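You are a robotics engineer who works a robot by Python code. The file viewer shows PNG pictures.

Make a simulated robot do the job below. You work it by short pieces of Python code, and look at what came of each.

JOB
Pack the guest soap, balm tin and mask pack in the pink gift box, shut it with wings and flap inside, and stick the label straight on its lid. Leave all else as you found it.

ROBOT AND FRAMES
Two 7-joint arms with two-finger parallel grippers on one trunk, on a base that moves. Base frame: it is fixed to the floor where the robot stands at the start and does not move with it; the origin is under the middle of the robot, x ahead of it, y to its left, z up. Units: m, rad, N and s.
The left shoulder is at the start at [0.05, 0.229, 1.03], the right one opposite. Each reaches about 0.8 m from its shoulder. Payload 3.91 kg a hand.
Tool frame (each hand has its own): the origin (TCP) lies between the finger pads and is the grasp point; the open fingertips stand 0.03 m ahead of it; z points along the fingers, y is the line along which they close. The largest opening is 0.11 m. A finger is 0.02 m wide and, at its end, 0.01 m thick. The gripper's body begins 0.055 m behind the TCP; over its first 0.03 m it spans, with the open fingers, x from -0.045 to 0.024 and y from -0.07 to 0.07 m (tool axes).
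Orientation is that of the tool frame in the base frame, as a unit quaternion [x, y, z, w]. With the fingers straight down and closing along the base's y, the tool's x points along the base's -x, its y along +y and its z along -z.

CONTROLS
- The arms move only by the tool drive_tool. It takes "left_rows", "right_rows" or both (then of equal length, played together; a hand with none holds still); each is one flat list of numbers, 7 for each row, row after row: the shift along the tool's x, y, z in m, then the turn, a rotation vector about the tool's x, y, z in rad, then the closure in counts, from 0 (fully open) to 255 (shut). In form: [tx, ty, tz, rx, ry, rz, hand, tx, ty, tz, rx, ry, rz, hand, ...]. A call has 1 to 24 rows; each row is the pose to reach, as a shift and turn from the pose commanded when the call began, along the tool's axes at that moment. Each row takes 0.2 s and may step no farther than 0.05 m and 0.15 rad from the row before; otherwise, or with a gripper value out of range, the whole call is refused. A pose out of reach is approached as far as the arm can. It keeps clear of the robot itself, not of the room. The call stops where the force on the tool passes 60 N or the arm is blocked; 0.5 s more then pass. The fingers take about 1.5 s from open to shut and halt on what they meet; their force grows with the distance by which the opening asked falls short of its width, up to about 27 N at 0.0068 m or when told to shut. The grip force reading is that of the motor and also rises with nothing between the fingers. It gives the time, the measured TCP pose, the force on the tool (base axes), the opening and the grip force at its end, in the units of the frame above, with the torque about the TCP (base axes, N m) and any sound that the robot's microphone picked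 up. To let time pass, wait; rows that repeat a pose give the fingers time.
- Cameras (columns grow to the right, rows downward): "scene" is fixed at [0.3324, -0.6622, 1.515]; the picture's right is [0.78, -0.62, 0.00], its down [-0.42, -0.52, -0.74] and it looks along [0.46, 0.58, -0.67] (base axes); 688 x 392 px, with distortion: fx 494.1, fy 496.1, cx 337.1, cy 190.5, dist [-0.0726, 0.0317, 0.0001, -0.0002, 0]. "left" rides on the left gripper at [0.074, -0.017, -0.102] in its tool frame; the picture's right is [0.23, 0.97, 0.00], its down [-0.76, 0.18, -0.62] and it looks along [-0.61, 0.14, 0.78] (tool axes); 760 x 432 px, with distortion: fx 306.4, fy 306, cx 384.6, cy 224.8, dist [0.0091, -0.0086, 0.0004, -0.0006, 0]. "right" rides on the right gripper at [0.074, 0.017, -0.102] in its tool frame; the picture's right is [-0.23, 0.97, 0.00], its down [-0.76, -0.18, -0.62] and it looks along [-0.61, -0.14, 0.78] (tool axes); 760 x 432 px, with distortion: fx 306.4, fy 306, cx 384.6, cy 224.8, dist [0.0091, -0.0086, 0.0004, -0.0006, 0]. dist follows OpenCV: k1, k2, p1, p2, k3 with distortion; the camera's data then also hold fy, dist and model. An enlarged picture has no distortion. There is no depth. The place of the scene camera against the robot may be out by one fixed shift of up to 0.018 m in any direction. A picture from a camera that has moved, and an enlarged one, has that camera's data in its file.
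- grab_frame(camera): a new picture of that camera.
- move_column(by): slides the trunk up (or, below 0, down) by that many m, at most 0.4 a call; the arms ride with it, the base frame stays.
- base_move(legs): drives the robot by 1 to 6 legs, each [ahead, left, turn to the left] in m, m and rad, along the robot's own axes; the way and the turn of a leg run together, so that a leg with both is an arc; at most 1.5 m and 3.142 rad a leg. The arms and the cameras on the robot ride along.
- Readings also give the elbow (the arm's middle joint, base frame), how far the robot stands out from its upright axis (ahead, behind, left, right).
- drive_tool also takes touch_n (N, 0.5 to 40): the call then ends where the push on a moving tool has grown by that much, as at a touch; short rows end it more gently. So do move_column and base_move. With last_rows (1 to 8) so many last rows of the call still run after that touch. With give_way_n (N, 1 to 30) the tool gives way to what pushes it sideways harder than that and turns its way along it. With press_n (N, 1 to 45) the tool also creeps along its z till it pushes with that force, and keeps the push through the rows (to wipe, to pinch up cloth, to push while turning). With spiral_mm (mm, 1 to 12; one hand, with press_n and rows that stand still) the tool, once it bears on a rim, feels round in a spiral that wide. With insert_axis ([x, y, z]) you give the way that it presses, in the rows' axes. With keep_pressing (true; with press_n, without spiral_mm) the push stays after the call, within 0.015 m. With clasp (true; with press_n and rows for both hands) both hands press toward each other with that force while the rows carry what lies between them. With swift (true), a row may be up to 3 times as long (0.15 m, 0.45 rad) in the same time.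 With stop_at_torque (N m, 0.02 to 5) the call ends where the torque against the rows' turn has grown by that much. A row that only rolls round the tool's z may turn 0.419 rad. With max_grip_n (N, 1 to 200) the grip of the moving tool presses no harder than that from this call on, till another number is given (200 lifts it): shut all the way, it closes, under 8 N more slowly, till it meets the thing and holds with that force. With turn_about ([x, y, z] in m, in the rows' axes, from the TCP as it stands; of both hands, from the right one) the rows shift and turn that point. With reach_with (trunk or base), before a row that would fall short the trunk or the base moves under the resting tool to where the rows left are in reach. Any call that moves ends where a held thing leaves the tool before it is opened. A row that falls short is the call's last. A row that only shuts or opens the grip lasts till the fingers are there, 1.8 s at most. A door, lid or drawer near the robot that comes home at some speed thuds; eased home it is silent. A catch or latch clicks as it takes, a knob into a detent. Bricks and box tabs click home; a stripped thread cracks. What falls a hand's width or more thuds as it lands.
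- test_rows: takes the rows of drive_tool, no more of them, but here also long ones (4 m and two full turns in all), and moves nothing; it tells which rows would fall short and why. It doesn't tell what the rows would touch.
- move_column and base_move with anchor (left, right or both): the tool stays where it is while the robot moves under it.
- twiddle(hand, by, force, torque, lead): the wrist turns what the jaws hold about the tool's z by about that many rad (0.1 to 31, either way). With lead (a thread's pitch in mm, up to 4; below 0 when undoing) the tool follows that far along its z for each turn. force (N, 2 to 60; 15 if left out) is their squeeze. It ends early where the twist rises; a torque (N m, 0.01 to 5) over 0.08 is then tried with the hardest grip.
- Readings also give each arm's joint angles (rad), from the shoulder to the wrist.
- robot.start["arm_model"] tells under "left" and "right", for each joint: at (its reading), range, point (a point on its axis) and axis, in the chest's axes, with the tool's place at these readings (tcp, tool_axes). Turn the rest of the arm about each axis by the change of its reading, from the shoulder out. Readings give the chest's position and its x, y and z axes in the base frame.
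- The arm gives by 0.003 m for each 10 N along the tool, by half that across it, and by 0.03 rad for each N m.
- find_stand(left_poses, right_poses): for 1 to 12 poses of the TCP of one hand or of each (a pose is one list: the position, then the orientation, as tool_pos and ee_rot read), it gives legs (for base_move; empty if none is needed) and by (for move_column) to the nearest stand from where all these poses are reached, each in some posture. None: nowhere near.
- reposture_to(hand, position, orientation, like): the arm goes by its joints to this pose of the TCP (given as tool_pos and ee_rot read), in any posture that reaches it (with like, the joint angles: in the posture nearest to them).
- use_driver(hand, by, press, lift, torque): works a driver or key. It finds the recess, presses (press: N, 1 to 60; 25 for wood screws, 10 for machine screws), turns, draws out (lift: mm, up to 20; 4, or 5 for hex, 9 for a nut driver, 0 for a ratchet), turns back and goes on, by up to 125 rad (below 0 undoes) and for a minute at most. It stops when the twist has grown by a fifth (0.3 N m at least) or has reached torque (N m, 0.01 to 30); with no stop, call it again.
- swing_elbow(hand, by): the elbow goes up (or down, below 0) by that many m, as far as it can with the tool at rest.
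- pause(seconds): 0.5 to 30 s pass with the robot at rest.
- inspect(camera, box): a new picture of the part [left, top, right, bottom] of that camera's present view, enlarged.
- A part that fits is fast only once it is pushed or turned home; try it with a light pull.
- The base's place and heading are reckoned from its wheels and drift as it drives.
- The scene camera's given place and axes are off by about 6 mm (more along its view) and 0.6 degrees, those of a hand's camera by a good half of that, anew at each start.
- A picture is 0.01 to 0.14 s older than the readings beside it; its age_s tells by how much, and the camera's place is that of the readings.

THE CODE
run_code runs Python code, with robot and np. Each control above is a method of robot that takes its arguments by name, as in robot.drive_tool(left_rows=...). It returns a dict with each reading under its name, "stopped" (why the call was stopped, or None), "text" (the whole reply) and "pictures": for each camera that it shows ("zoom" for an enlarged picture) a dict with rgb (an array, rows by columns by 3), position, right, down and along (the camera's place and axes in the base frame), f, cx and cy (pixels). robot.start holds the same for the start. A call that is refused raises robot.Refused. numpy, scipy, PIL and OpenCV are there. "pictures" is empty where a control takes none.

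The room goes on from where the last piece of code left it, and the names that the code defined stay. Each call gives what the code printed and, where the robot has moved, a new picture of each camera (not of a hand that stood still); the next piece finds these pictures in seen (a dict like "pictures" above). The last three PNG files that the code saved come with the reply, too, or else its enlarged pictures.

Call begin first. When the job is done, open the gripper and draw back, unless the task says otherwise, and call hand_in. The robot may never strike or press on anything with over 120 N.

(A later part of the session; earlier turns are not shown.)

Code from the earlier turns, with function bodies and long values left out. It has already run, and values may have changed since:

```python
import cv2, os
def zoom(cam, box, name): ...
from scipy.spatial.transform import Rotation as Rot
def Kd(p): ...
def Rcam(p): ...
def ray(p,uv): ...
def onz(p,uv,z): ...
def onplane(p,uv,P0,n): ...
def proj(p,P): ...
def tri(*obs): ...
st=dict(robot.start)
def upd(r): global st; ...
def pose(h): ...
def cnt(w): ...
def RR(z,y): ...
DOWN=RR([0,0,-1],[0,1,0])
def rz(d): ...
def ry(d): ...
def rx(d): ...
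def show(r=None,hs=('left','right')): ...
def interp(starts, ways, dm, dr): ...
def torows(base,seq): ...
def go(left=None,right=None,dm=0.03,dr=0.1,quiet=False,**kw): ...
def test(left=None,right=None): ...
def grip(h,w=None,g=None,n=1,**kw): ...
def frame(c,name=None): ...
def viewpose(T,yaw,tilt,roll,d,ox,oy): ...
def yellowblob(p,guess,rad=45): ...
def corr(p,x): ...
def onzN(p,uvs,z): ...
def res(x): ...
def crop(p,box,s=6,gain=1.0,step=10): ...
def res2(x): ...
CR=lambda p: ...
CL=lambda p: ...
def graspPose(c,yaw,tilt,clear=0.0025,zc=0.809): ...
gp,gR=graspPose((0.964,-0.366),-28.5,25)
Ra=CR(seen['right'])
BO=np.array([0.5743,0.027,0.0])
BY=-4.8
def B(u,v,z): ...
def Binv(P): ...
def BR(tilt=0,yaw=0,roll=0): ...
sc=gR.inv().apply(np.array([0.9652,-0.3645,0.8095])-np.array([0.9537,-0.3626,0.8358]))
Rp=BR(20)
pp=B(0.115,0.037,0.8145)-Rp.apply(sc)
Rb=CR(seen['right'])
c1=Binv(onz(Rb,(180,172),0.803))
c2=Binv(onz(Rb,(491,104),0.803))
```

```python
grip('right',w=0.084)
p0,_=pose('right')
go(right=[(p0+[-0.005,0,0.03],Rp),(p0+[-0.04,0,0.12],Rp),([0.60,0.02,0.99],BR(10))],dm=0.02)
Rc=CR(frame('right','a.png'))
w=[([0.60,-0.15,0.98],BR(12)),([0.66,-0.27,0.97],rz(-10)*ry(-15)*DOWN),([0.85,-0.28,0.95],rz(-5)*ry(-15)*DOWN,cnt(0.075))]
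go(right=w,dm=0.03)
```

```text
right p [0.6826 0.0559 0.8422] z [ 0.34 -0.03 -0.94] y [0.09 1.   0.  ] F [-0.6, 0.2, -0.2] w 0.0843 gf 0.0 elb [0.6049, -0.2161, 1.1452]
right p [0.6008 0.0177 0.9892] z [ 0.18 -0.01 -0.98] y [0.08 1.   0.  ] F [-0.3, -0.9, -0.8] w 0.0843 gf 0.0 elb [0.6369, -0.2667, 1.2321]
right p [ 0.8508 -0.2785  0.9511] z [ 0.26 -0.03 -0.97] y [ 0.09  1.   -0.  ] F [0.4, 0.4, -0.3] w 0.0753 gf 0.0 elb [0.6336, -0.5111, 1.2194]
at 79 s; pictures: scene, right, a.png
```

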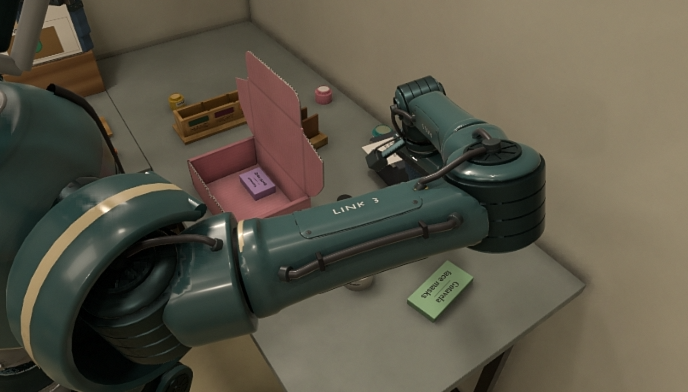

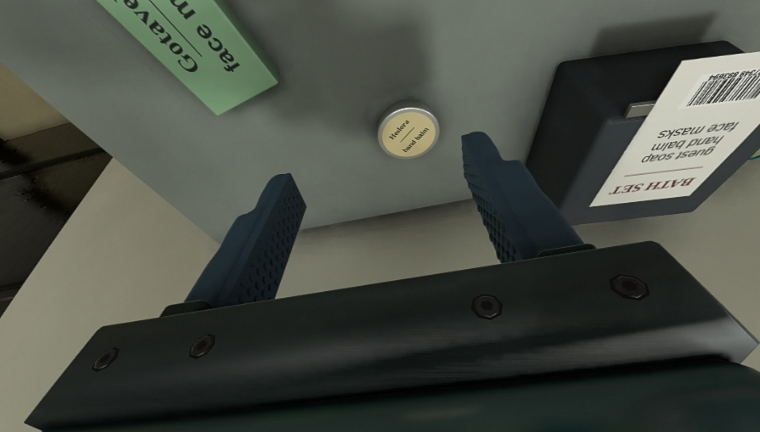

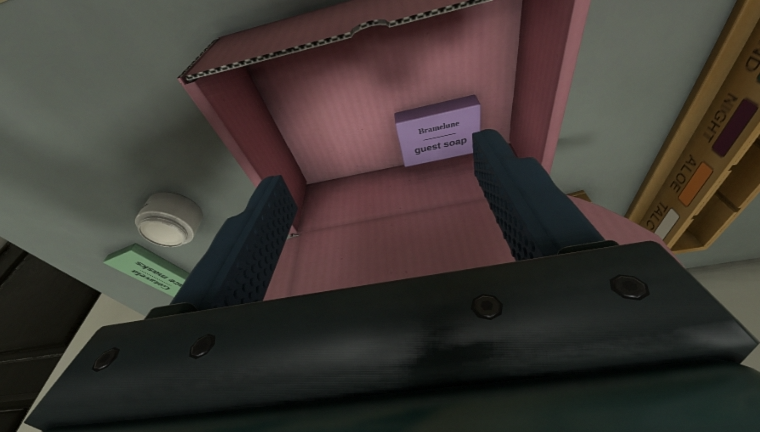

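```python
Rd=CR(seen['right'])
print('soap in box',[Binv(onz(Rc,u,0.822)) for u in [(396,123),(479,105),(404,167)]])
def tinc(p):
    c=yellowblob(p,proj(p,[0.924,-0.271,0.814])[0],70); P=onzN(p,cv2.convexHull(c.astype(np.float32))[:,0],0.814)
    A=np.c_[2*P[:,:2],np.ones(len(P))]; s_=np.linalg.lstsq(A,(P[:,:2]**2).sum(1),rcond=None)[0]; return s_[:2],np.sqrt(s_[2]+s_[:2]@s_[:2])
c,rad=tinc(Rd); print(c,rad)
gp,gR=graspPose(c,-5,10,clear=0.002,zc=0.807); a=gR.apply([0,0,1])
go(right=[(gp-a*0.08,gR),(gp-a*0.03,gR)])
print(tinc(CR(frame('right'))))
```

```text
soap in box [array([0.09 , 0.001, 0.822]), array([0.0909, 0.073 , 0.822 ]), array([ 0.1394, -0.0005,  0.822 ])]
[ 0.9246 -0.2718] 0.020981314846189432
right p [ 0.9134 -0.2706  0.8623] z [ 0.17 -0.02 -0.98] y [ 0.09  1.   -0.  ] F [-0.6, 0.7, -0.2] w 0.0753 gf 0.1 elb [0.6596, -0.438, 1.1556]
(array([ 0.9241, -0.2707]), np.float64(0.021607169374254907))
at 80 s; pictures: scene, right
```

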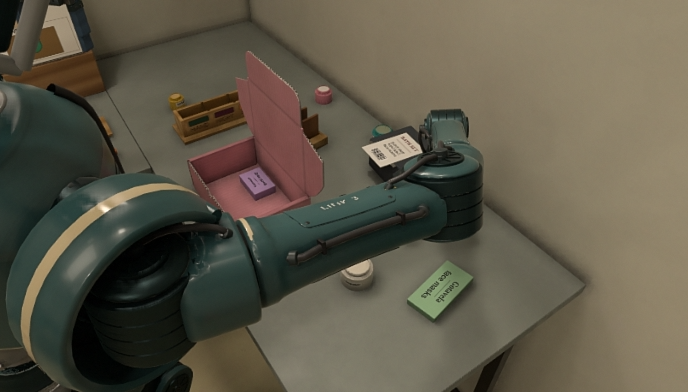

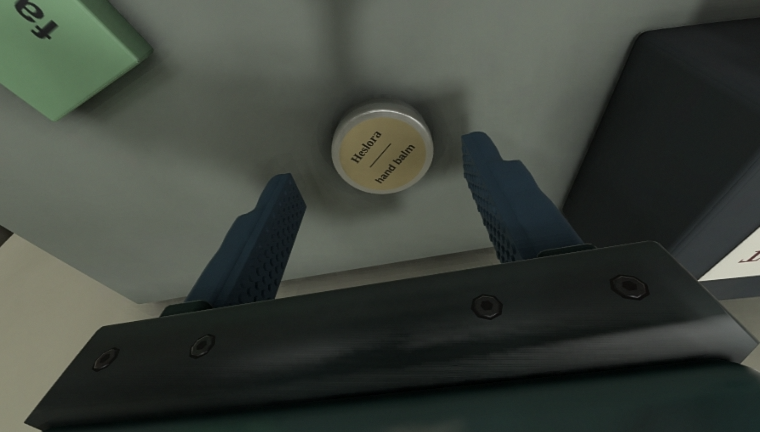

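```python
r=go(right=(gp+[0,0.0007,0],gR),dm=0.005,touch_n=5)
if not r['stopped']:
    grip('right',g=255,max_grip_n=15)
    p0,_=pose('right'); tc=gR.inv().apply(np.r_[c,0.807]-p0); tc[1]=0; print(tc)
    go(right=[(p0+[0,0,0.03],gR),(p0+[-0.06,0.0,0.12],gR)],dm=0.015)
    frame('right','a.png')
    if st['right_grip_width']>0.04:
        Rp=BR(10); pp=B(0.060,0.037,0.810)-Rp.apply(tc)
        go(right=[([0.66,-0.27,0.97],BR(10)),([0.60,-0.15,0.98],BR(10)),([0.60,0.03,0.98],BR(10)),(pp+[0,0,0.07],Rp)],dm=0.025)
```

```text
right p [ 0.9208 -0.2716  0.8344] z [ 0.17 -0.01 -0.98] y [0.09 1.   0.  ] F [0.9, 0.7, 0.9] w 0.0753 gf 0.1 elb [0.6579, -0.4286, 1.1312]
right p [ 0.9208 -0.2714  0.8345] z [ 0.17 -0.01 -0.98] y [0.09 1.   0.  ] F [0.1, 0.3, -0.1] w 0.0506 gf 12.9 elb [0.6551, -0.4278, 1.1319]
[0.001  0.     0.0277]
right p [ 0.8606 -0.2726  0.9546] z [ 0.17 -0.02 -0.98] y [ 0.09  1.   -0.  ] F [-0.6, 1.0, -0.7] w 0.0506 gf 13.1 elb [0.6468, -0.4938, 1.2145]
right p [0.6321 0.0611 0.9091] z [ 0.17 -0.01 -0.99] y [0.08 1.   0.  ] F [-0.3, -0.2, -0.8] w 0.0506 gf 12.7 elb [0.6178, -0.2261, 1.1782]
at 92 s; pictures: scene, right, a.png
```

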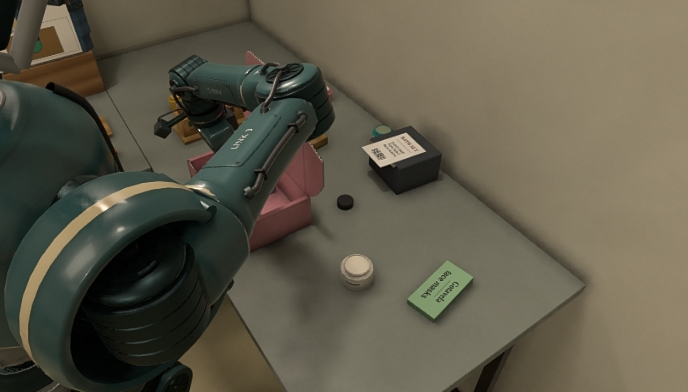

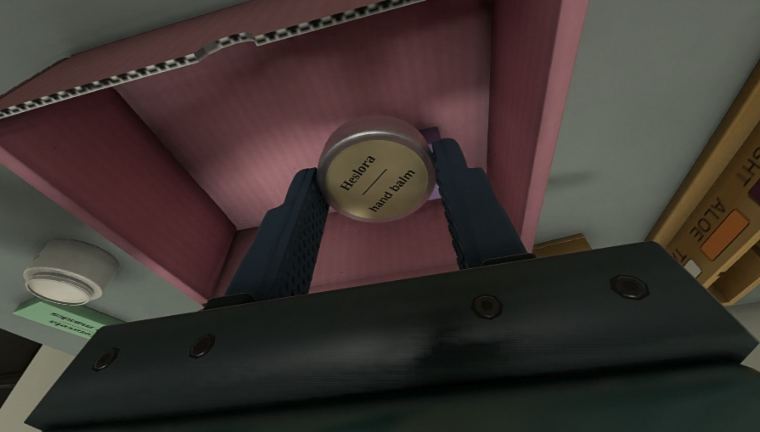

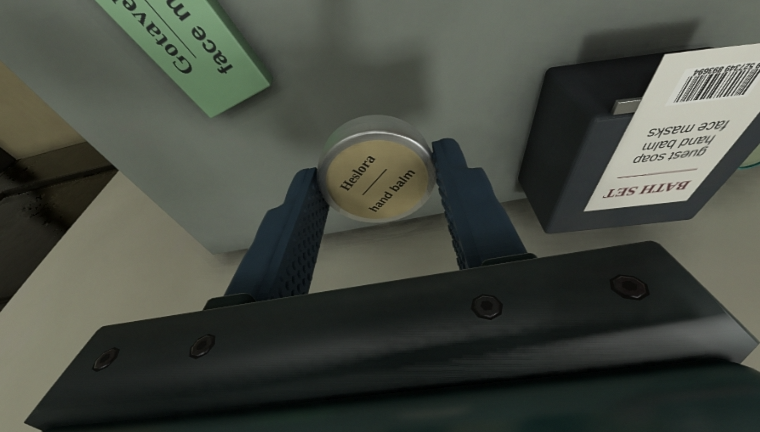

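```python
r=go(right=(pp+[0,0,-0.005],Rp),dm=0.004,touch_n=3)
p0,_=pose('right')
if p0[2]<0.842:
    grip('right',w=0.062)
    go(right=[(p0+[0,0,0.04],Rp),(p0+[-0.01,0,0.12],Rp),([0.60,0.02,0.99],BR(10))],dm=0.02)
    Rc=CR(frame('right','a.png'))
    w=[([0.60,-0.15,0.98],BR(12)),([0.66,-0.27,0.97],rz(0)*ry(-10)*DOWN),([0.74,-0.38,0.94],rz(7)*ry(-5)*DOWN,cnt(0.08))]
    go(right=w,dm=0.03)
```

```text
STOPPED: stopped in row 20 (right hand): the force on the tool changed by as much as was asked; the commanded pose now lies on the row's line, as far along as the tool got
right p [0.6331 0.0588 0.8363] z [ 0.17 -0.01 -0.99] y [0.08 1.   0.  ] F [-0.2, 0.1, 0.7] w 0.0506 gf 13.1 elb [0.6084, -0.2177, 1.1387]
right p [0.6331 0.0588 0.8362] z [ 0.17 -0.01 -0.99] y [0.09 1.   0.  ] F [-0.3, -0.8, 0.0] w 0.0622 gf 0.1 elb [0.6078, -0.2185, 1.1348]
right p [0.599  0.0183 0.9921] z [ 0.18 -0.01 -0.98] y [0.08 1.   0.  ] F [0.0, -0.1, -0.2] w 0.0622 gf 0.0 elb [0.6335, -0.2678, 1.2332]
right p [ 0.7403 -0.3805  0.9404] z [ 0.09  0.01 -1.  ] y [-0.12  0.99 -0.  ] F [0.5, 1.0, 0.0] w 0.0793 gf 0.0 elb [0.5615, -0.6186, 1.2079]
at 104 s; pictures: scene, right, a.png
```

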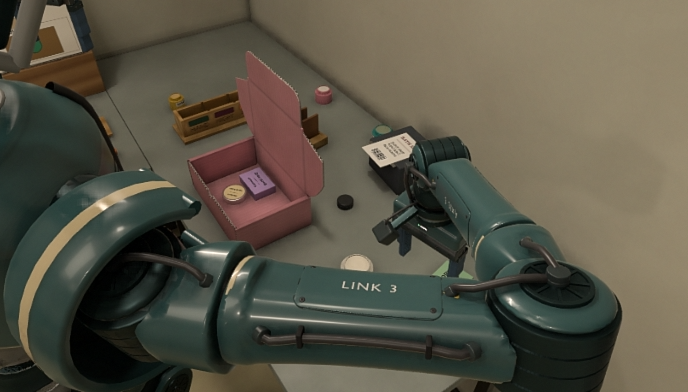

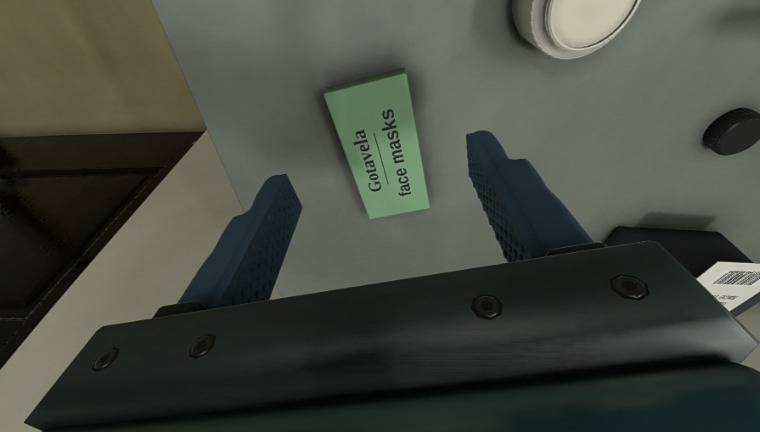

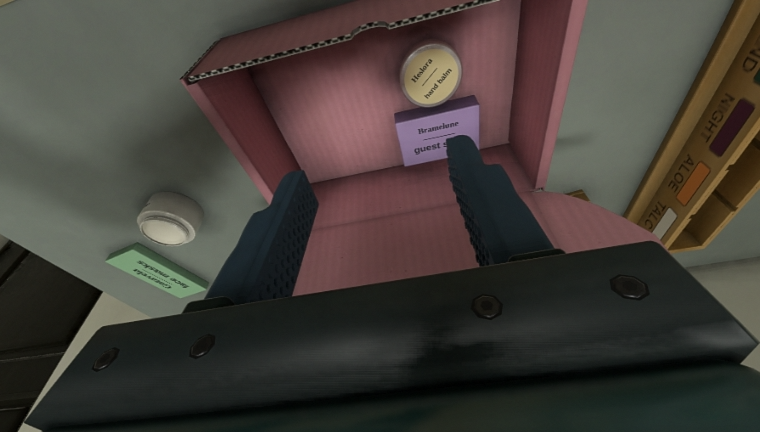

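```python
Re=CR(seen['right'])
P=np.array([onz(Re,u,0.812) for u in [(323,93),(406,72),(429,208),(369,219)]]); print(P,P.mean(0))
d=(P[2]+P[3]-P[0]-P[1])/2; yaw=np.degrees(np.arctan2(d[1],d[0])); print(np.linalg.norm(d),yaw)
c=P.mean(0)[:2]
gp,gR=graspPose(c,yaw,10,clear=0.0015,zc=0.806); a=gR.apply([0,0,1])
go(right=[(gp-a*0.08,gR),(gp-a*0.03,gR)])
```

```text
[[ 0.7398 -0.4164  0.812 ]
 [ 0.7327 -0.3598  0.812 ]
 [ 0.851  -0.3455  0.812 ]
 [ 0.8578 -0.4017  0.812 ]] [ 0.7953 -0.3808  0.812 ]
0.11905073281665307 7.0148257282936415
right p [ 0.7862 -0.3817  0.8628] z [ 0.17  0.02 -0.99] y [-0.12  0.99 -0.  ] F [-0.2, 0.3, 0.6] w 0.0793 gf 0.0 elb [0.5835, -0.5948, 1.1827]
at 105 s; pictures: scene, right
```

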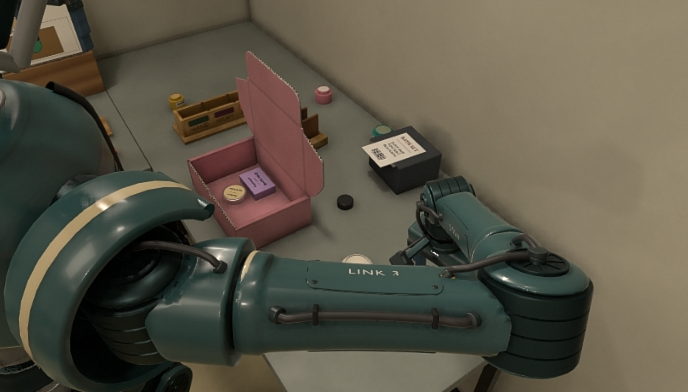

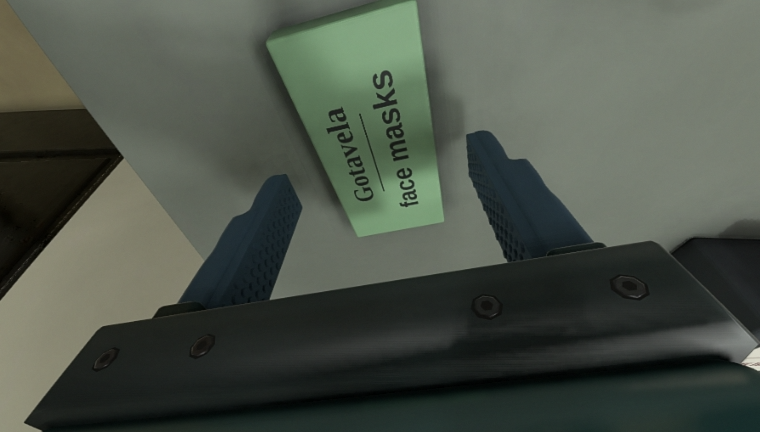

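```python
r=go(right=(gp,gR),dm=0.005,touch_n=5)
if not r['stopped']:
    grip('right',g=255,max_grip_n=15)
    p0,Rg=pose('right'); tc=Rg.inv().apply(np.r_[c,0.806]-p0); tc[1]=0; print(tc)
    go(right=[(p0+[0,0,0.03],gR),(p0+[-0.03,0.0,0.13],gR)],dm=0.015)
    frame('right','a.png')
    if st['right_grip_width']>0.04:
        Rp=BR(10); pp=B(0.085,-0.047,0.8085)-Rp.apply(tc)
        go(right=[([0.64,-0.28,0.97],BR(10)),([0.60,-0.15,0.98],BR(10)),([0.61,-0.025,0.97],BR(10)),(pp+[-0.005,0,0.09],Rp)],dm=0.025)
```

```text
right p [ 0.7897 -0.3807  0.8327] z [ 0.18  0.02 -0.98] y [-0.12  0.99  0.  ] F [-0.6, -0.1, -0.6] w 0.0793 gf 0.1 elb [0.5938, -0.5875, 1.1748]
right p [ 0.7895 -0.3806  0.8326] z [ 0.18  0.02 -0.98] y [-0.12  0.99  0.  ] F [0.1, 0.1, 0.6] w 0.0574 gf 12.9 elb [0.5938, -0.5875, 1.1748]
[-0.0009  0.      0.0272]
right p [ 0.7592 -0.38    0.9614] z [ 0.17  0.02 -0.99] y [-0.12  0.99 -0.  ] F [-0.1, -0.8, -0.3] w 0.0574 gf 12.9 elb [0.5566, -0.6222, 1.2161]
right p [ 0.6468 -0.0279  0.9251] z [ 0.18 -0.01 -0.98] y [0.09 1.   0.01] F [-1.5, -0.3, -1.2] w 0.0574 gf 13.0 elb [0.6526, -0.3111, 1.1935]
at 115 s; pictures: scene, right, a.png
```

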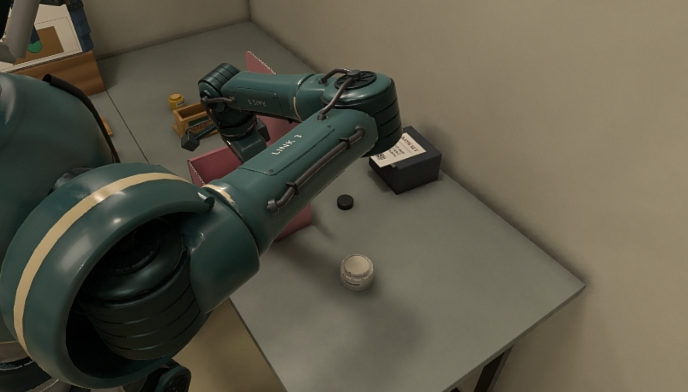

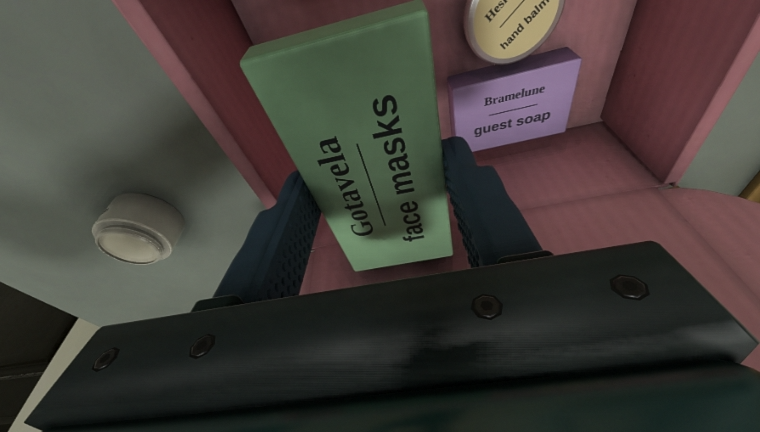

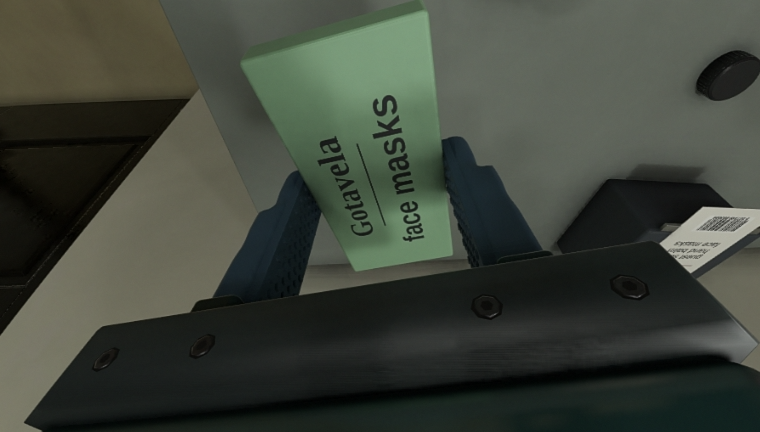

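```python
r=go(right=[(pp+[-0.004,0,0.04],Rp),(pp+[-0.001,0,0.01],Rp),(pp+[-0.001,0,-0.005],Rp)],dm=0.004,touch_n=3)
p0,_=pose('right')
if p0[2]<0.839:
    grip('right',w=0.066)
    go(right=[(p0+[0,0,0.04],Rp),(p0+[-0.01,0,0.12],Rp),([0.57,0.0,1.02],BR(5),0)],dm=0.02)
```

```text
STOPPED: stopped in row 12 (right hand): the force on the tool changed by as much as was asked; the commanded pose now lies on the row's line, as far along as the tool got
right p [ 0.6484 -0.0251  0.835 ] z [ 0.17 -0.02 -0.98] y [ 0.09  1.   -0.  ] F [0.4, -0.1, 0.2] w 0.0574 gf 12.6 elb [0.6479, -0.2949, 1.1424]
right p [ 0.6483 -0.0251  0.835 ] z [ 0.17 -0.02 -0.98] y [ 0.09  1.   -0.  ] F [0.1, -0.4, -0.3] w 0.0665 gf 0.0 elb [0.6479, -0.2949, 1.1424]
right p [ 0.5715 -0.0014  1.0197] z [ 0.08 -0.01 -1.  ] y [ 0.08  1.   -0.01] F [-0.6, -0.3, 0.4] w 0.1101 gf 0.0 elb [0.6423, -0.2865, 1.2349]
at 125 s; pictures: scene, right
```

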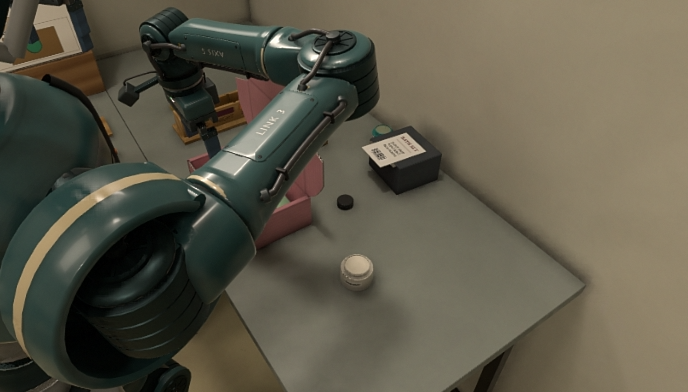

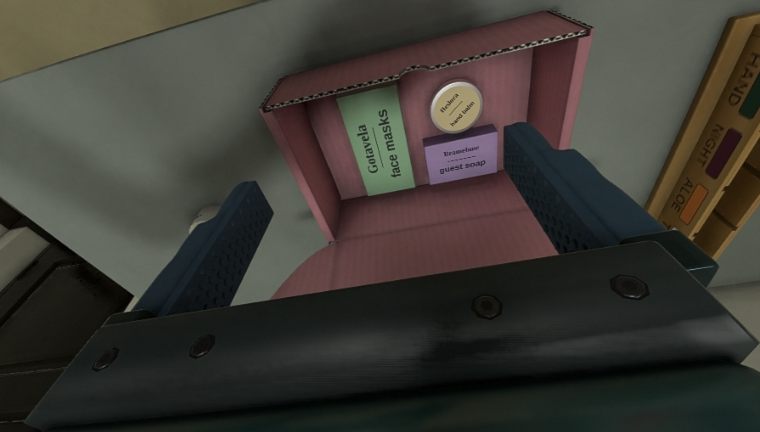

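```python
AM=robot.start['arm_model']
def fk(h,q,links=False):
    m=AM[h]; R=np.eye(3); t=np.zeros(3); pts=[]; axs=[]
    for i in range(7):
        a=np.array(m['axis'][i]);a=a/np.linalg.norm(a);p=np.array(m['point'][i])
        pts.append(R@p+t); axs.append(R@a)
        Ri=Rot.from_rotvec(a*(q[i]-m['at'][i])).as_matrix(); ti=p-Ri@p
        t=R@ti+t; R=R@Ri
    P=R@np.array(m['tcp'])+t; Rt=R@np.array(m['tool_axes']).T
    return (P,Rt,np.array(pts),np.array(axs)) if links else (P,Rt)
def chest(): return np.array(st['chest position']),np.array(st['chest axes']).T
for h in ('left','right'):
    P,Rt=fk(h,st[h+'_joint angles']); c,C=chest(); print(c+C@P,pose(h)[0],(Rot.from_matrix(C@Rt).inv()*pose(h)[1]).magnitude())
go(right=([0.55,-0.12,1.05],rz(15)*DOWN))
x,y,th=st['robot x, y, heading']
d=rz(-np.degrees(th)).apply([0.13-x,-0.15-y,0])
r=upd(robot.base_move(legs=[[d[0],d[1],0],[0,0,-0.084-th],[0,0.13,0]])); show(r); print(st['robot x, y, heading'],st['chest position'])
```

```text
[0.4468 0.262  1.1588] [0.4488 0.2625 1.1581] 0.00307844741502901
[ 0.5706 -0.0011  1.0186] [ 0.5715 -0.0014  1.0197] 0.0011231025113375183
right p [ 0.5495 -0.1189  1.0506] z [-0.01  0.01 -1.  ] y [-0.26  0.97  0.01] F [0.1, 0.3, 0.2] w 0.1101 gf 0.0 elb [0.6589, -0.4013, 1.2414]
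left p [0.4655 0.3315 1.16  ] z [ 0.  0. -1.] y [-0.26  0.96 -0.  ] F [-0.2, -0.5, 0.2] w 0.1102 gf 0.1 elb [0.256, 0.5072, 1.2206]
right p [ 0.4402 -0.0627  1.049 ] z [ 0.    0.01 -1.  ] y [0.06 1.   0.01] F [-0.3, -0.4, -0.2] w 0.1101 gf 0.1 elb [0.4557, -0.3651, 1.2394]
[0.1385, -0.0234, -0.077] [0.1365, -0.0238, 1.1927]
at 131 s; pictures: scene, right, left
```

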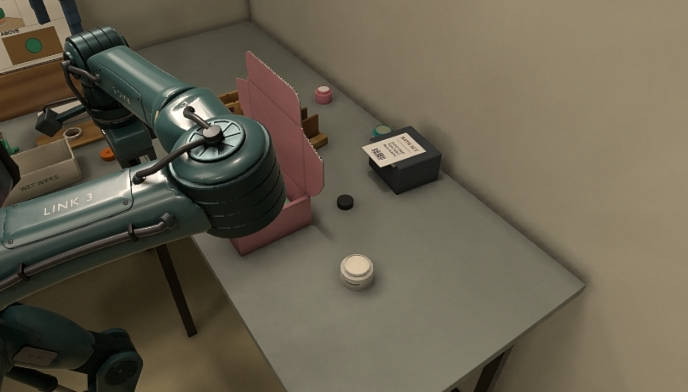

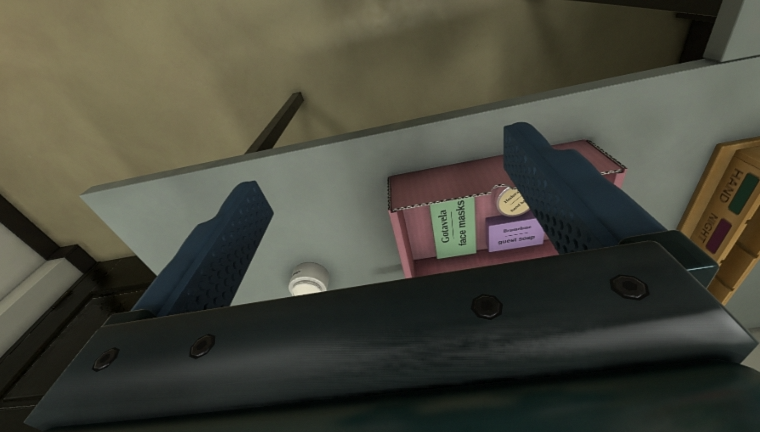

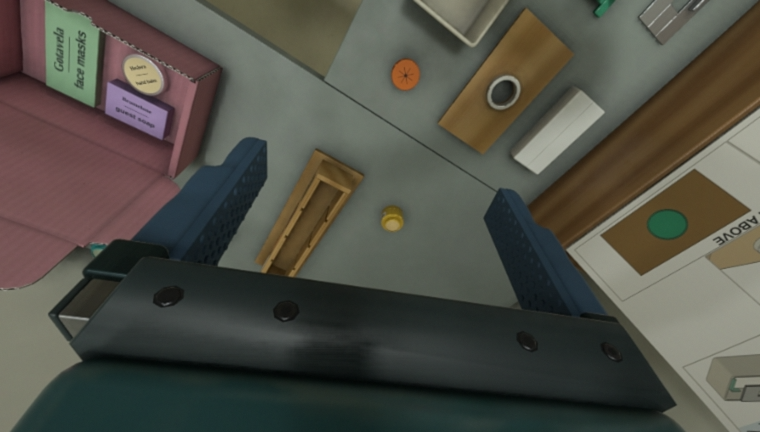

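```python
def lookpose(C,T,h,off=12):
    C=np.array(C,float);d=np.array(T,float)-C; yaw=np.degrees(np.arctan2(d[1],d[0])); tilt=np.degrees(np.arctan2(np.hypot(d[0],d[1]),-d[2]))-off
    R=rz(yaw)*ry(-tilt)*DOWN
    return C-R.apply([0.074,0.017 if h=='right' else -0.017,-0.102]),R
Tg=B(0.12,0,0.96)
lpL=lookpose(B(-0.17,0.20,1.17),Tg,'left'); lpR=lookpose(B(-0.17,-0.20,1.17),Tg,'right'); print(lpL[0],lpR[0])
r=test(left=lpL,right=lpR)
if 'every row' in r['text']: go(left=lpL,right=lpR)
```

```text
[0.5291 0.1743 1.155 ] [ 0.5052 -0.1107  1.155 ]
every row is in reach
left p [0.5294 0.1764 1.1546] z [ 0.57 -0.47 -0.68] y [0.64 0.77 0.  ] F [-0.2, -0.5, 0.8] w 0.1102 gf 0.1 elb [0.2571, 0.5066, 1.2083]
right p [ 0.5043 -0.1098  1.1547] z [ 0.64  0.36 -0.68] y [-0.5   0.87 -0.  ] F [-0.5, -0.6, 0.5] w 0.1101 gf 0.1 elb [0.3772, -0.4804, 1.2518]
at 134 s; pictures: scene, right, left
```

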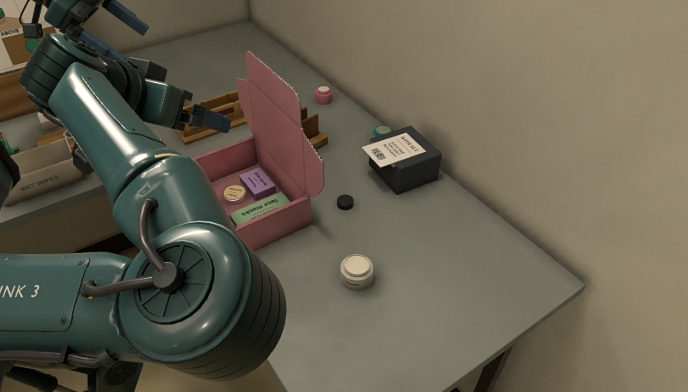

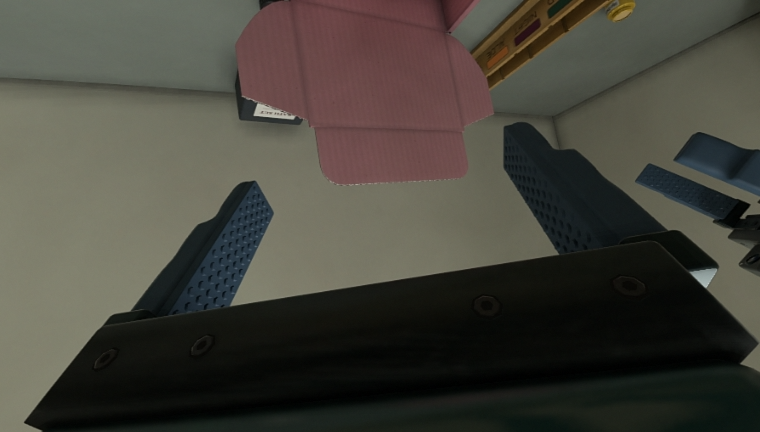

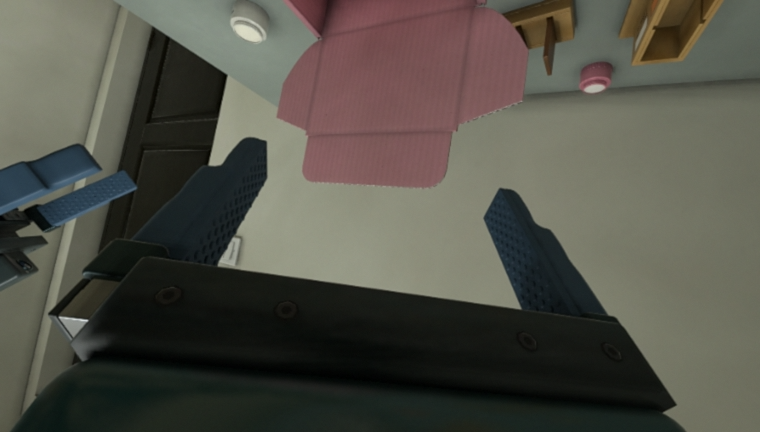

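```python
lpL=lookpose(B(-0.17,0.20,1.17),Tg,'left',32); lpR=lookpose(B(-0.17,-0.20,1.17),Tg,'right',32)
go(left=lpL,right=lpR); upd(robot.pause(seconds=0.5))
zL=CL(zoom('left',[240,10,560,280],'a.png')); zR=CR(zoom('right',[220,10,540,280],'b.png'))
```

```text
left p [0.5201 0.1819 1.1126] z [ 0.35 -0.29 -0.89] y [ 0.63  0.77 -0.  ] F [0.2, -0.4, 0.1] w 0.1102 gf 0.0 elb [0.2959, 0.4945, 1.2507]
right p [ 0.4953 -0.1162  1.1138] z [ 0.4   0.23 -0.89] y [-0.5   0.87 -0.  ] F [-0.1, 0.3, 0.3] w 0.1101 gf 0.1 elb [0.3956, -0.4577, 1.258]
at 136 s; pictures: scene, right, left, a.png, b.png
```

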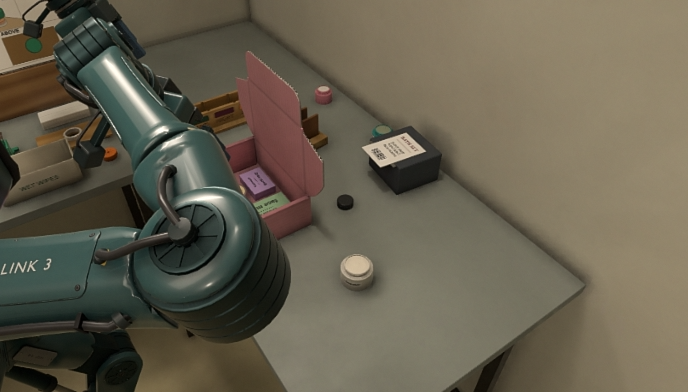

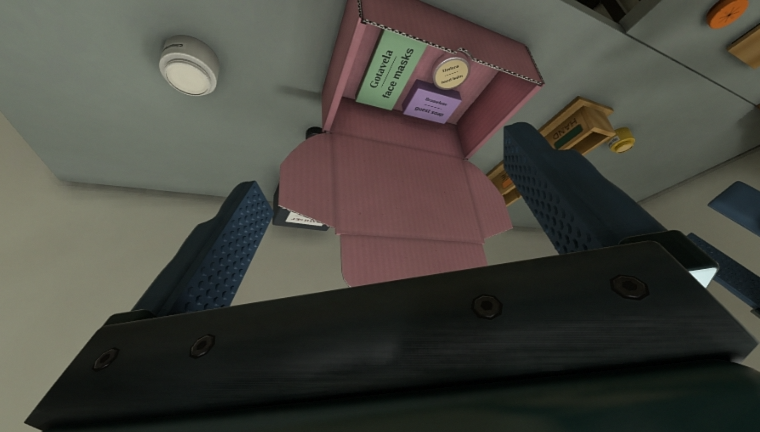

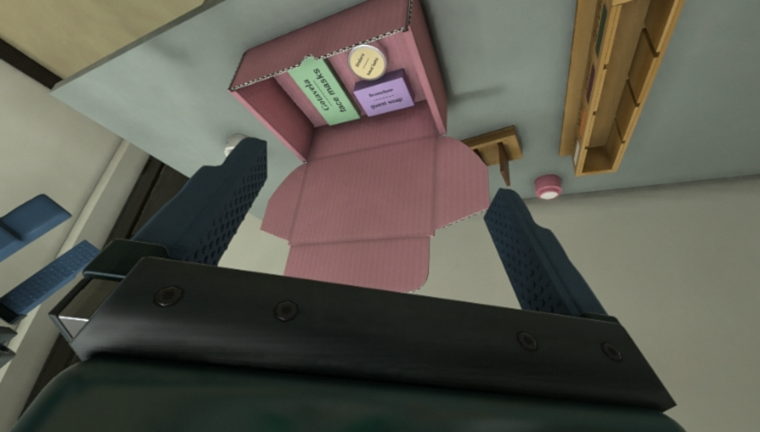

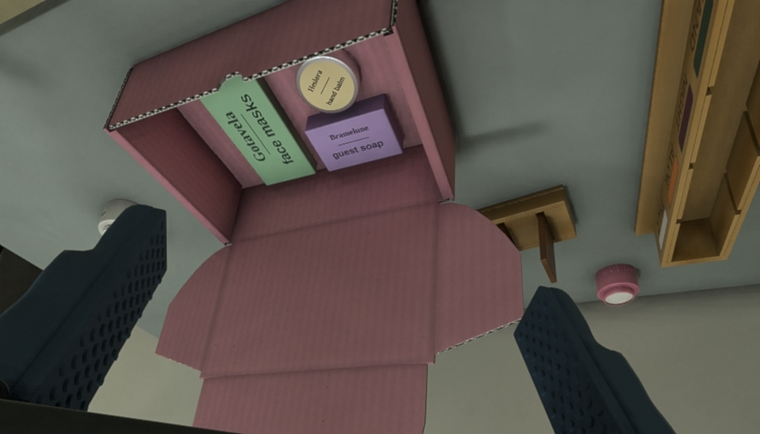

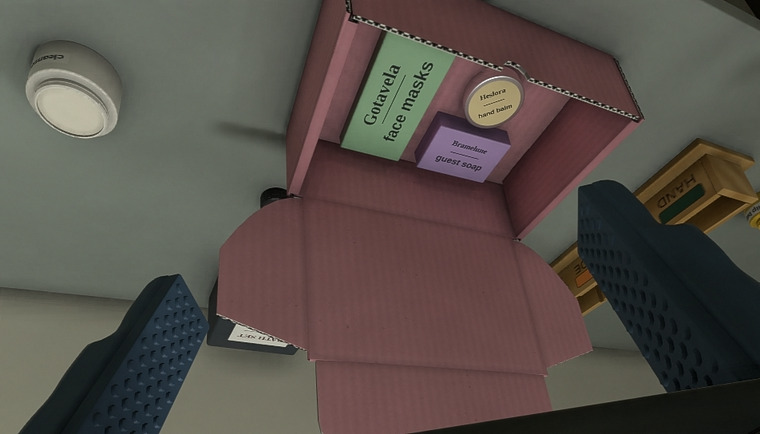

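```python
pts=dict(FRt=((105,128),(347,15)),FLt=((399,28),(644,119)),FRb=((134,66),None),FLb=(None,(616,57)),hingeR=((231,244),(300,197)),hingeL=((440,203),(515,240)),
 lidR=((201,377),(308,360)),lidL=((435,362),(548,375)),wRtip=((155,354),(216,314)),wLtip=((522,319),(593,351)),wRlow=((169,305),(220,248)),wLlow=((521,254),(577,301)),
 BRin=((243,188),(319,139)),wRroot=((201,369),(307,349)),wLroot=((436,353),(546,365)))
G={}
for n,(a,b) in pts.items():
    if a and b:
        X,e=tri((zL,a),(zR,b)); G[n]=X; print(n,X,Binv(X),e)
print(Binv(onz(zL,(134,66),.8)),Binv(onz(zR,(616,57),.8)))
```

```text
FRt [ 0.5622 -0.0882  0.8766] [-0.0024 -0.1159  0.8766] [0.0002, 0.0002]
FLt [0.582  0.1478 0.8763] [-0.0024  0.121   0.8763] [0.0014, 0.0014]
hingeR [ 0.7123 -0.0911  0.8787] [ 0.1474 -0.1061  0.8787] [0.0004, 0.0004]
hingeL [0.7275 0.1234 0.8812] [0.1445 0.1089 0.8812] [0.0001, 0.0001]
lidR [ 0.7154 -0.0894  1.0228] [ 0.1504 -0.1042  1.0228] [0.0006, 0.0006]
lidL [0.7306 0.1234 1.0237] [0.1477 0.1091 1.0237] [0.0003, 0.0003]
wRtip [ 0.7088 -0.1521  0.9949] [ 0.149  -0.1672  0.9949] [0.0005, 0.0005]
wLtip [0.7335 0.1837 0.9967] [0.1455 0.1695 0.9967] [0.0004, 0.0004]
wRlow [ 0.7075 -0.1514  0.9414] [ 0.1476 -0.1666  0.9414] [0.0007, 0.0007]
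wLlow [0.7352 0.1846 0.9416] [0.1472 0.1705 0.9416] [0.0, 0.0]
BRin [ 0.6964 -0.0757  0.8253] [ 0.1303 -0.0921  0.8253] [0.0003, 0.0003]
wRroot [ 0.7138 -0.0901  1.0154] [ 0.1488 -0.105   1.0154] [0.0003, 0.0003]
wLroot [0.7307 0.1237 1.0154] [0.1477 0.1094 1.0154] [0.0009, 0.0009]
[ 0.0004 -0.1188  0.8   ] [-0.0019  0.1249  0.8   ]
at 136 s; pictures: none, as the robot has not moved
```

```python
BO=B(-0.002,0.002,0); BY=-4.6
UL=0.1515; VC=0.107
def wingpose(side,phi,beta=35,dtip=0.028,z=0.965,ul=None):
    # side=-1 right wing, +1 left wing ; returns TCP pose straddling the wing folded by phi
    f=np.radians(phi); b=np.radians(beta)
    e=rz(BY).apply([-np.sin(f),side*np.cos(f),0])   # crease -> wing tip
    C=B(UL if ul is None else ul,side*VC,z)
    zt=-e*np.cos(b)+np.array([0,0,-np.sin(b)]); y=np.cross([0,0,1],-e)
    return C+e*dtip-zt*0.03, RR(zt,y)
for beta in (25,35,45):
    print(beta,wingpose(-1,0,beta)[0])
    test(right=[(B(0.02,-0.27,1.08),BR(45,50)),wingpose(-1,0,beta,0.11)]+[wingpose(-1,f,beta) for f in range(0,150,20)])
    test(left=[(B(0.02,0.27,1.08),BR(45,-50)),wingpose(1,0,beta,0.11)]+[wingpose(1,f,beta) for f in range(0,150,20)])
```

```text
25 [ 0.7105 -0.1447  0.9777]
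right hand would fall short: row 2, 3, 4, 5, 7, 8, 9, 10 (row 2: joint 7 at its end (1 is at the shoulder); short by 0.17 m and 0.803 rad; another posture of the arm reaches the last pose; with reach_with the robot looks for a place from which the rows are in reach)
every row is in reach
35 [ 0.7107 -0.1421  0.9822]
right hand would fall short: row 2, 3, 4, 5 (row 2: joint 7 at its end (1 is at the shoulder); short by 0.168 m and 0.75 rad; another posture of the arm reaches the last pose; with reach_with the robot looks for a place from which the rows are in reach)
every row is in reach
45 [ 0.711  -0.1387  0.9862]
right hand would fall short: row 2, 3, 4, 5 (row 2: joint 7 at its end (1 is at the shoulder); short by 0.166 m and 0.716 rad; another posture of the arm reaches the last pose; with reach_with the robot looks for a place from which the rows are in reach)
every row is in reach
at 136 s; pictures: scene
```

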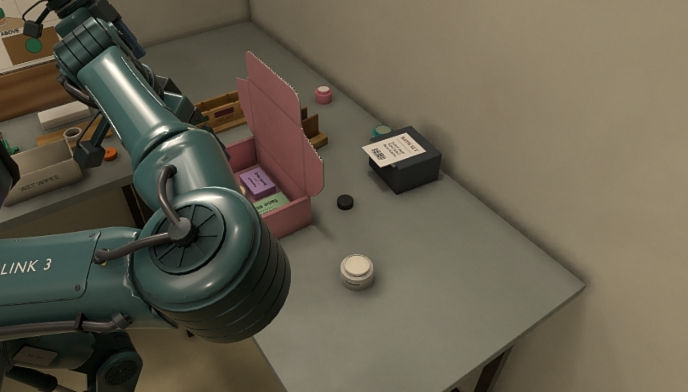

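```python
FL=rz(180)
def flip(w): return (w[0],w[1]*FL)
for beta in (20,25,35,45):
    print(beta)
    test(right=[(B(-0.05,-0.30,1.10),BR(20,-30)),(B(-0.02,-0.30,1.10),BR(0,-70)),flip(wingpose(-1,0,beta,0.11))]+[flip(wingpose(-1,f,beta)) for f in range(0,150,20)])
```

```text
20
right hand would fall short: row 7, 8, 9, 10, 11 (row 7: joint 3, 7 at its end (1 is at the shoulder); short by 0.001 m and 1.047 rad; another posture of the arm reaches the last pose; with reach_with the robot looks for a place from which the rows are in reach)
25
right hand would fall short: row 7, 8, 9, 10, 11 (row 7: joint 3, 7 at its end (1 is at the shoulder); short by 0.002 m and 1.134 rad; another posture of the arm reaches the last pose; with reach_with the robot looks for a place from which the rows are in reach)
35
right hand would fall short: row 7, 8, 9, 10, 11 (row 7: joint 3, 7 at its end (1 is at the shoulder); short by 0.004 m and 1.606 rad; another posture of the arm reaches the last pose; with reach_with the robot looks for a place from which the rows are in reach)
45
right hand would fall short: row 7, 8, 9, 10, 11 (row 7: joint 7 at its end (1 is at the shoulder); short by 0.007 m and 2.426 rad; another posture of the arm reaches the last pose; with reach_with the robot looks for a place from which the rows are in reach)
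at 136 s; pictures: scene
```

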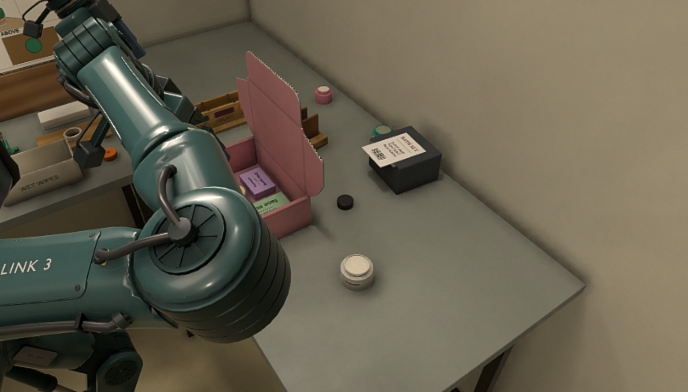

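```python
def ik(h,P,R,q0,cC=None,it=60,mid=0.02):
    c,C=chest() if cC is None else cC
    P=C.T@(np.array(P)-c); Rt=C.T@R.as_matrix(); lim=np.array(AM[h]['range']); q=np.array(q0,float); m=lim.mean(1); hw=(lim[:,1]-lim[:,0])/2
    for i in range(it):
        p,Rc_,pts,axs=fk(h,q,True)
        e=np.r_[P-p,0.3*Rot.from_matrix(Rt@Rc_.T).as_rotvec()]
        J=np.r_[np.cross(axs,p-pts).T,0.3*axs.T]
        Jp=J.T@np.linalg.inv(J@J.T+1e-4*np.eye(6))
        g=-((q-m)/hw)**5*(mid*10 if i<it-10 else 0)
        dq=Jp@e+(np.eye(7)-Jp@J)@g
        dq*=min(1,0.3/(np.abs(dq).max()+1e-9)); q=np.clip(q+dq,lim[:,0],lim[:,1])
    p,Rc_,pts,axs=fk(h,q,True)
    return q,np.linalg.norm(P-p),Rot.from_matrix(Rt@Rc_.T).magnitude(),c+C@pts[3]
def path(h,ws,q0,cC=None):
    q=q0
    for w in ws:
        q,e,a,el=ik(h,w[0],w[1],q,cC); print('  ',q.round(2),round(e,3),round(a,2),el.round(2))
    return q
print(st['right_joint angles'],st['left_joint angles'])
ph=range(0,150,20)
print('left');path('left',[wingpose(1,f,35) for f in ph],st['left_joint angles'])
print('right flipped wrist');path('right',[wingpose(-1,f,35) for f in ph],[1.5,0.8,-1.5,1.2,1.8,-1.2,0.0])
print('right cam up');path('right',[flip(wingpose(-1,f,35)) for f in ph],[1.5,0.8,-1.5,1.2,-1.3,1.2,0.0])
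print('right');path('right',[wingpose(-1,f,35) for f in ph],st['right_joint angles'])
```

```text
[1.819, 0.703, -1.463, 2.313, -1.66, 1.396, -2.086] [2.367, 1.337, -2.054, 2.375, 1.712, -1.213, 0.426]
left
   [ 1.1   0.65 -0.87  0.88  1.99 -1.54 -1.49] 0.0 0.0 [0.45 0.36 1.09]
   [ 0.79  0.8  -0.61  1.36  1.8  -1.22 -1.05] 0.0 0.0 [0.39 0.4  1.05]
   [ 0.62  0.92 -0.58  1.71  1.5  -0.9  -0.52] 0.0 0.0 [0.35 0.43 1.04]
   [ 0.56  0.94 -0.64  1.96  0.9  -0.83  0.23] 0.0 0.0 [0.34 0.44 1.04]
   [ 0.56  0.8  -0.7   2.08  0.38 -1.14  0.75] 0.0 0.0 [0.35 0.4  1.01]
   [ 0.61  0.57 -0.78  2.05  0.04 -1.52  1.01] 0.0 0.0 [0.38 0.34 0.98]
   [ 0.47  0.07 -0.54  1.88 -0.51 -1.69  0.85] 0.0 0.0 [0.36 0.2  0.92]
   [ 0.54 -0.19 -0.45  1.59 -0.87 -1.77  0.99] 0.0 0.0 [0.37 0.12 0.94]
right flipped wrist
   [ 1.04  0.43 -0.87  1.1   1.81 -1.3  -1.18] 0.0 0.0 [ 0.41 -0.39  1.06]
   [ 0.89  0.58 -0.85  1.51  1.53 -0.99 -0.67] 0.0 0.0 [ 0.37 -0.43  1.03]
   [ 0.84  0.64 -0.93  1.79  1.   -0.86  0.03] 0.0 0.0 [ 0.36 -0.44  1.03]
   [ 0.79  0.54 -0.97  1.93  0.46 -1.07  0.62] 0.0 0.0 [ 0.36 -0.41  1.01]
   [ 0.8   0.36 -1.05  1.92  0.11 -1.41  0.98] 0.0 0.0 [ 0.38 -0.36  0.99]
   [ 0.75  0.09 -1.01  1.76 -0.2  -1.7   1.1 ] 0.0 0.0 [ 0.39 -0.28  0.97]
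   [ 0.7  -0.21 -0.87  1.46 -0.56 -1.82  1.17] 0.0 0.0 [ 0.38 -0.19  0.97]
   [ 0.92 -0.35 -0.92  1.03 -0.46 -1.98  1.53] 0.0 0.0 [ 0.41 -0.15  1.03]
right cam up
   [ 1.21  0.52 -1.24  1.1  -1.02  1.13 -1.25] 0.0 0.0 [ 0.42 -0.41  1.1 ]
   [ 1.16  0.7  -1.28  1.51 -1.32  0.74 -0.7 ] 0.0 0.0 [ 0.39 -0.46  1.1 ]
   [ 1.12  0.74 -1.31  1.79 -2.08  0.64  0.22] 0.0 0.0 [ 0.37 -0.47  1.09]
   [ 1.03  0.64 -1.26  1.93 -2.66  0.97  0.86] 0.0 0.0 [ 0.38 -0.44  1.06]
   [ 1.52  0.45 -1.85  1.92 -2.73  1.23  1.66] 0.0 0.0 [ 0.45 -0.39  1.17]
   [ 1.69  0.15 -2.03  1.76 -2.47  1.45  2.04] 0.0 0.0 [ 0.47 -0.31  1.22]
   [ 1.69 -0.08 -2.04  1.46 -2.23  1.62  2.19] 0.0 0.0 [ 0.48 -0.23  1.22]
   [ 1.6  -0.29 -2.02  1.03 -2.08  1.77  2.2 ] 0.0 0.0 [ 0.47 -0.17  1.19]
right
   [ 0.95  0.34 -0.63  1.1  -1.54  1.42 -3.  ] 0.001 1.3 [ 0.41 -0.37  1.03]
   [ 0.93  0.61 -0.93  1.51 -1.57  0.94 -3.  ] 0.0 0.8 [ 0.37 -0.43  1.05]
   [ 1.61  0.72 -1.95  1.79 -2.18  0.31 -2.48] 0.0 0.0 [ 0.4  -0.46  1.2 ]
   [ 1.28  0.67 -1.56  1.93 -2.66  0.87 -2.05] 0.0 0.0 [ 0.4  -0.45  1.12]
   [ 1.59  0.42 -1.93  1.92 -2.71  1.2  -1.42] 0.0 0.0 [ 0.45 -0.39  1.19]
   [ 1.75  0.11 -2.1   1.76 -2.42  1.41 -1.04] 0.0 0.0 [ 0.47 -0.3   1.24]
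   [ 1.73 -0.1  -2.09  1.46 -2.17  1.59 -0.93] 0.0 0.0 [ 0.48 -0.23  1.23]
   [ 1.62 -0.29 -2.05  1.03 -2.04  1.75 -0.93] 0.0 0.0 [ 0.47 -0.17  1.2 ]
at 136 s; pictures: none, as the robot has not moved
```

```python
lpR=lookpose(B(-0.12,-0.36,1.08),B(0.12,0,0.96),'right',25); print(lpR[0])
wl=[(B(0.02,0.27,1.08),BR(45,-50),cnt(0.03)),wingpose(1,0,35,0.09)]
r=test(right=lpR)
go(right=lpR)
go(left=wl)
```

```text
[ 0.5152 -0.232   1.07  ]
right hand would fall short: row 1 (row 1: joint 7 at its end (1 is at the shoulder); short by 0.013 m and 0.052 rad; another posture of the arm reaches the last pose; with reach_with the robot looks for a place from which the rows are in reach)
  >> right hand out of reach, approached as far as the arm can: row 6 (row 6: joint 7 at its end (1 is at the shoulder); short by 0.014 m and 0.07 rad)
right p [ 0.5125 -0.2199  1.0753] z [ 0.47  0.56 -0.68] y [-0.76  0.65  0.01] F [-0.5, 0.1, -0.4] w 0.1101 gf 0.0 elb [0.233, -0.5595, 1.1933]
left p [0.7393 0.2393 0.9817] z [-0.07 -0.82 -0.57] y [ 1.   -0.08 -0.  ] F [-0.7, 0.5, 0.4] w 0.0305 gf 0.0 elb [0.4568, 0.3753, 1.1502]
at 140 s; pictures: scene, right, left
```

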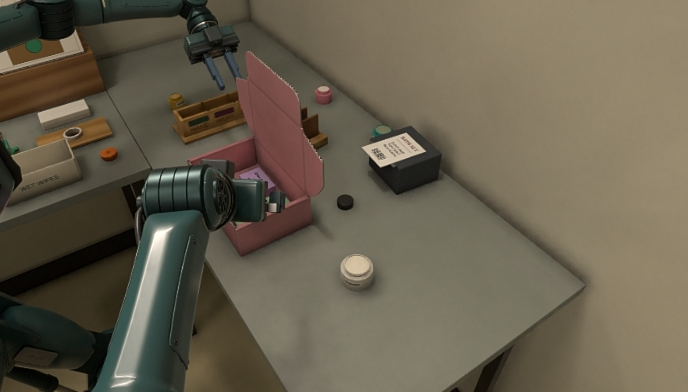

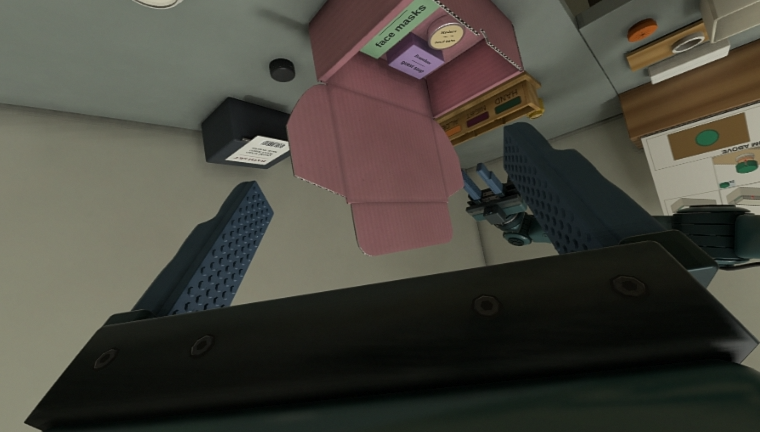

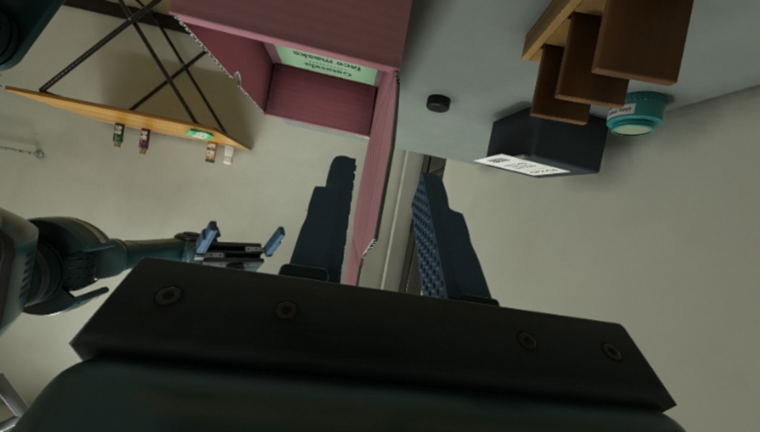

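```python
Lw=CL(seen['left'])
vn=rz(BY).apply([0,1,0]); un=rz(BY).apply([1,0,0])
print(Binv(onplane(Lw,(374,241),B(0,0.168,0),vn)),Binv(onplane(Lw,(390,170),B(0,0.168,0),vn)))
go(left=wingpose(1,0,35,0.028),dm=0.01)
grip('left',w=0.008)
S=frame('scene')
zoom('left',[280,100,480,300],'a.png');
```

```text
[0.1531 0.168  0.9959] [0.1547 0.168  0.9543]
left p [0.736  0.1746 0.9821] z [-0.07 -0.81 -0.58] y [ 1.   -0.08 -0.  ] F [0.7, 0.4, 0.5] w 0.0305 gf 0.1 elb [0.4584, 0.3753, 1.1432]
left p [0.7361 0.1747 0.9822] z [-0.07 -0.81 -0.58] y [ 1.   -0.08 -0.  ] F [0.7, -0.6, 0.1] w 0.0086 gf 0.1 elb [0.4584, 0.3753, 1.1432]
at 143 s; pictures: scene, left, a.png
```

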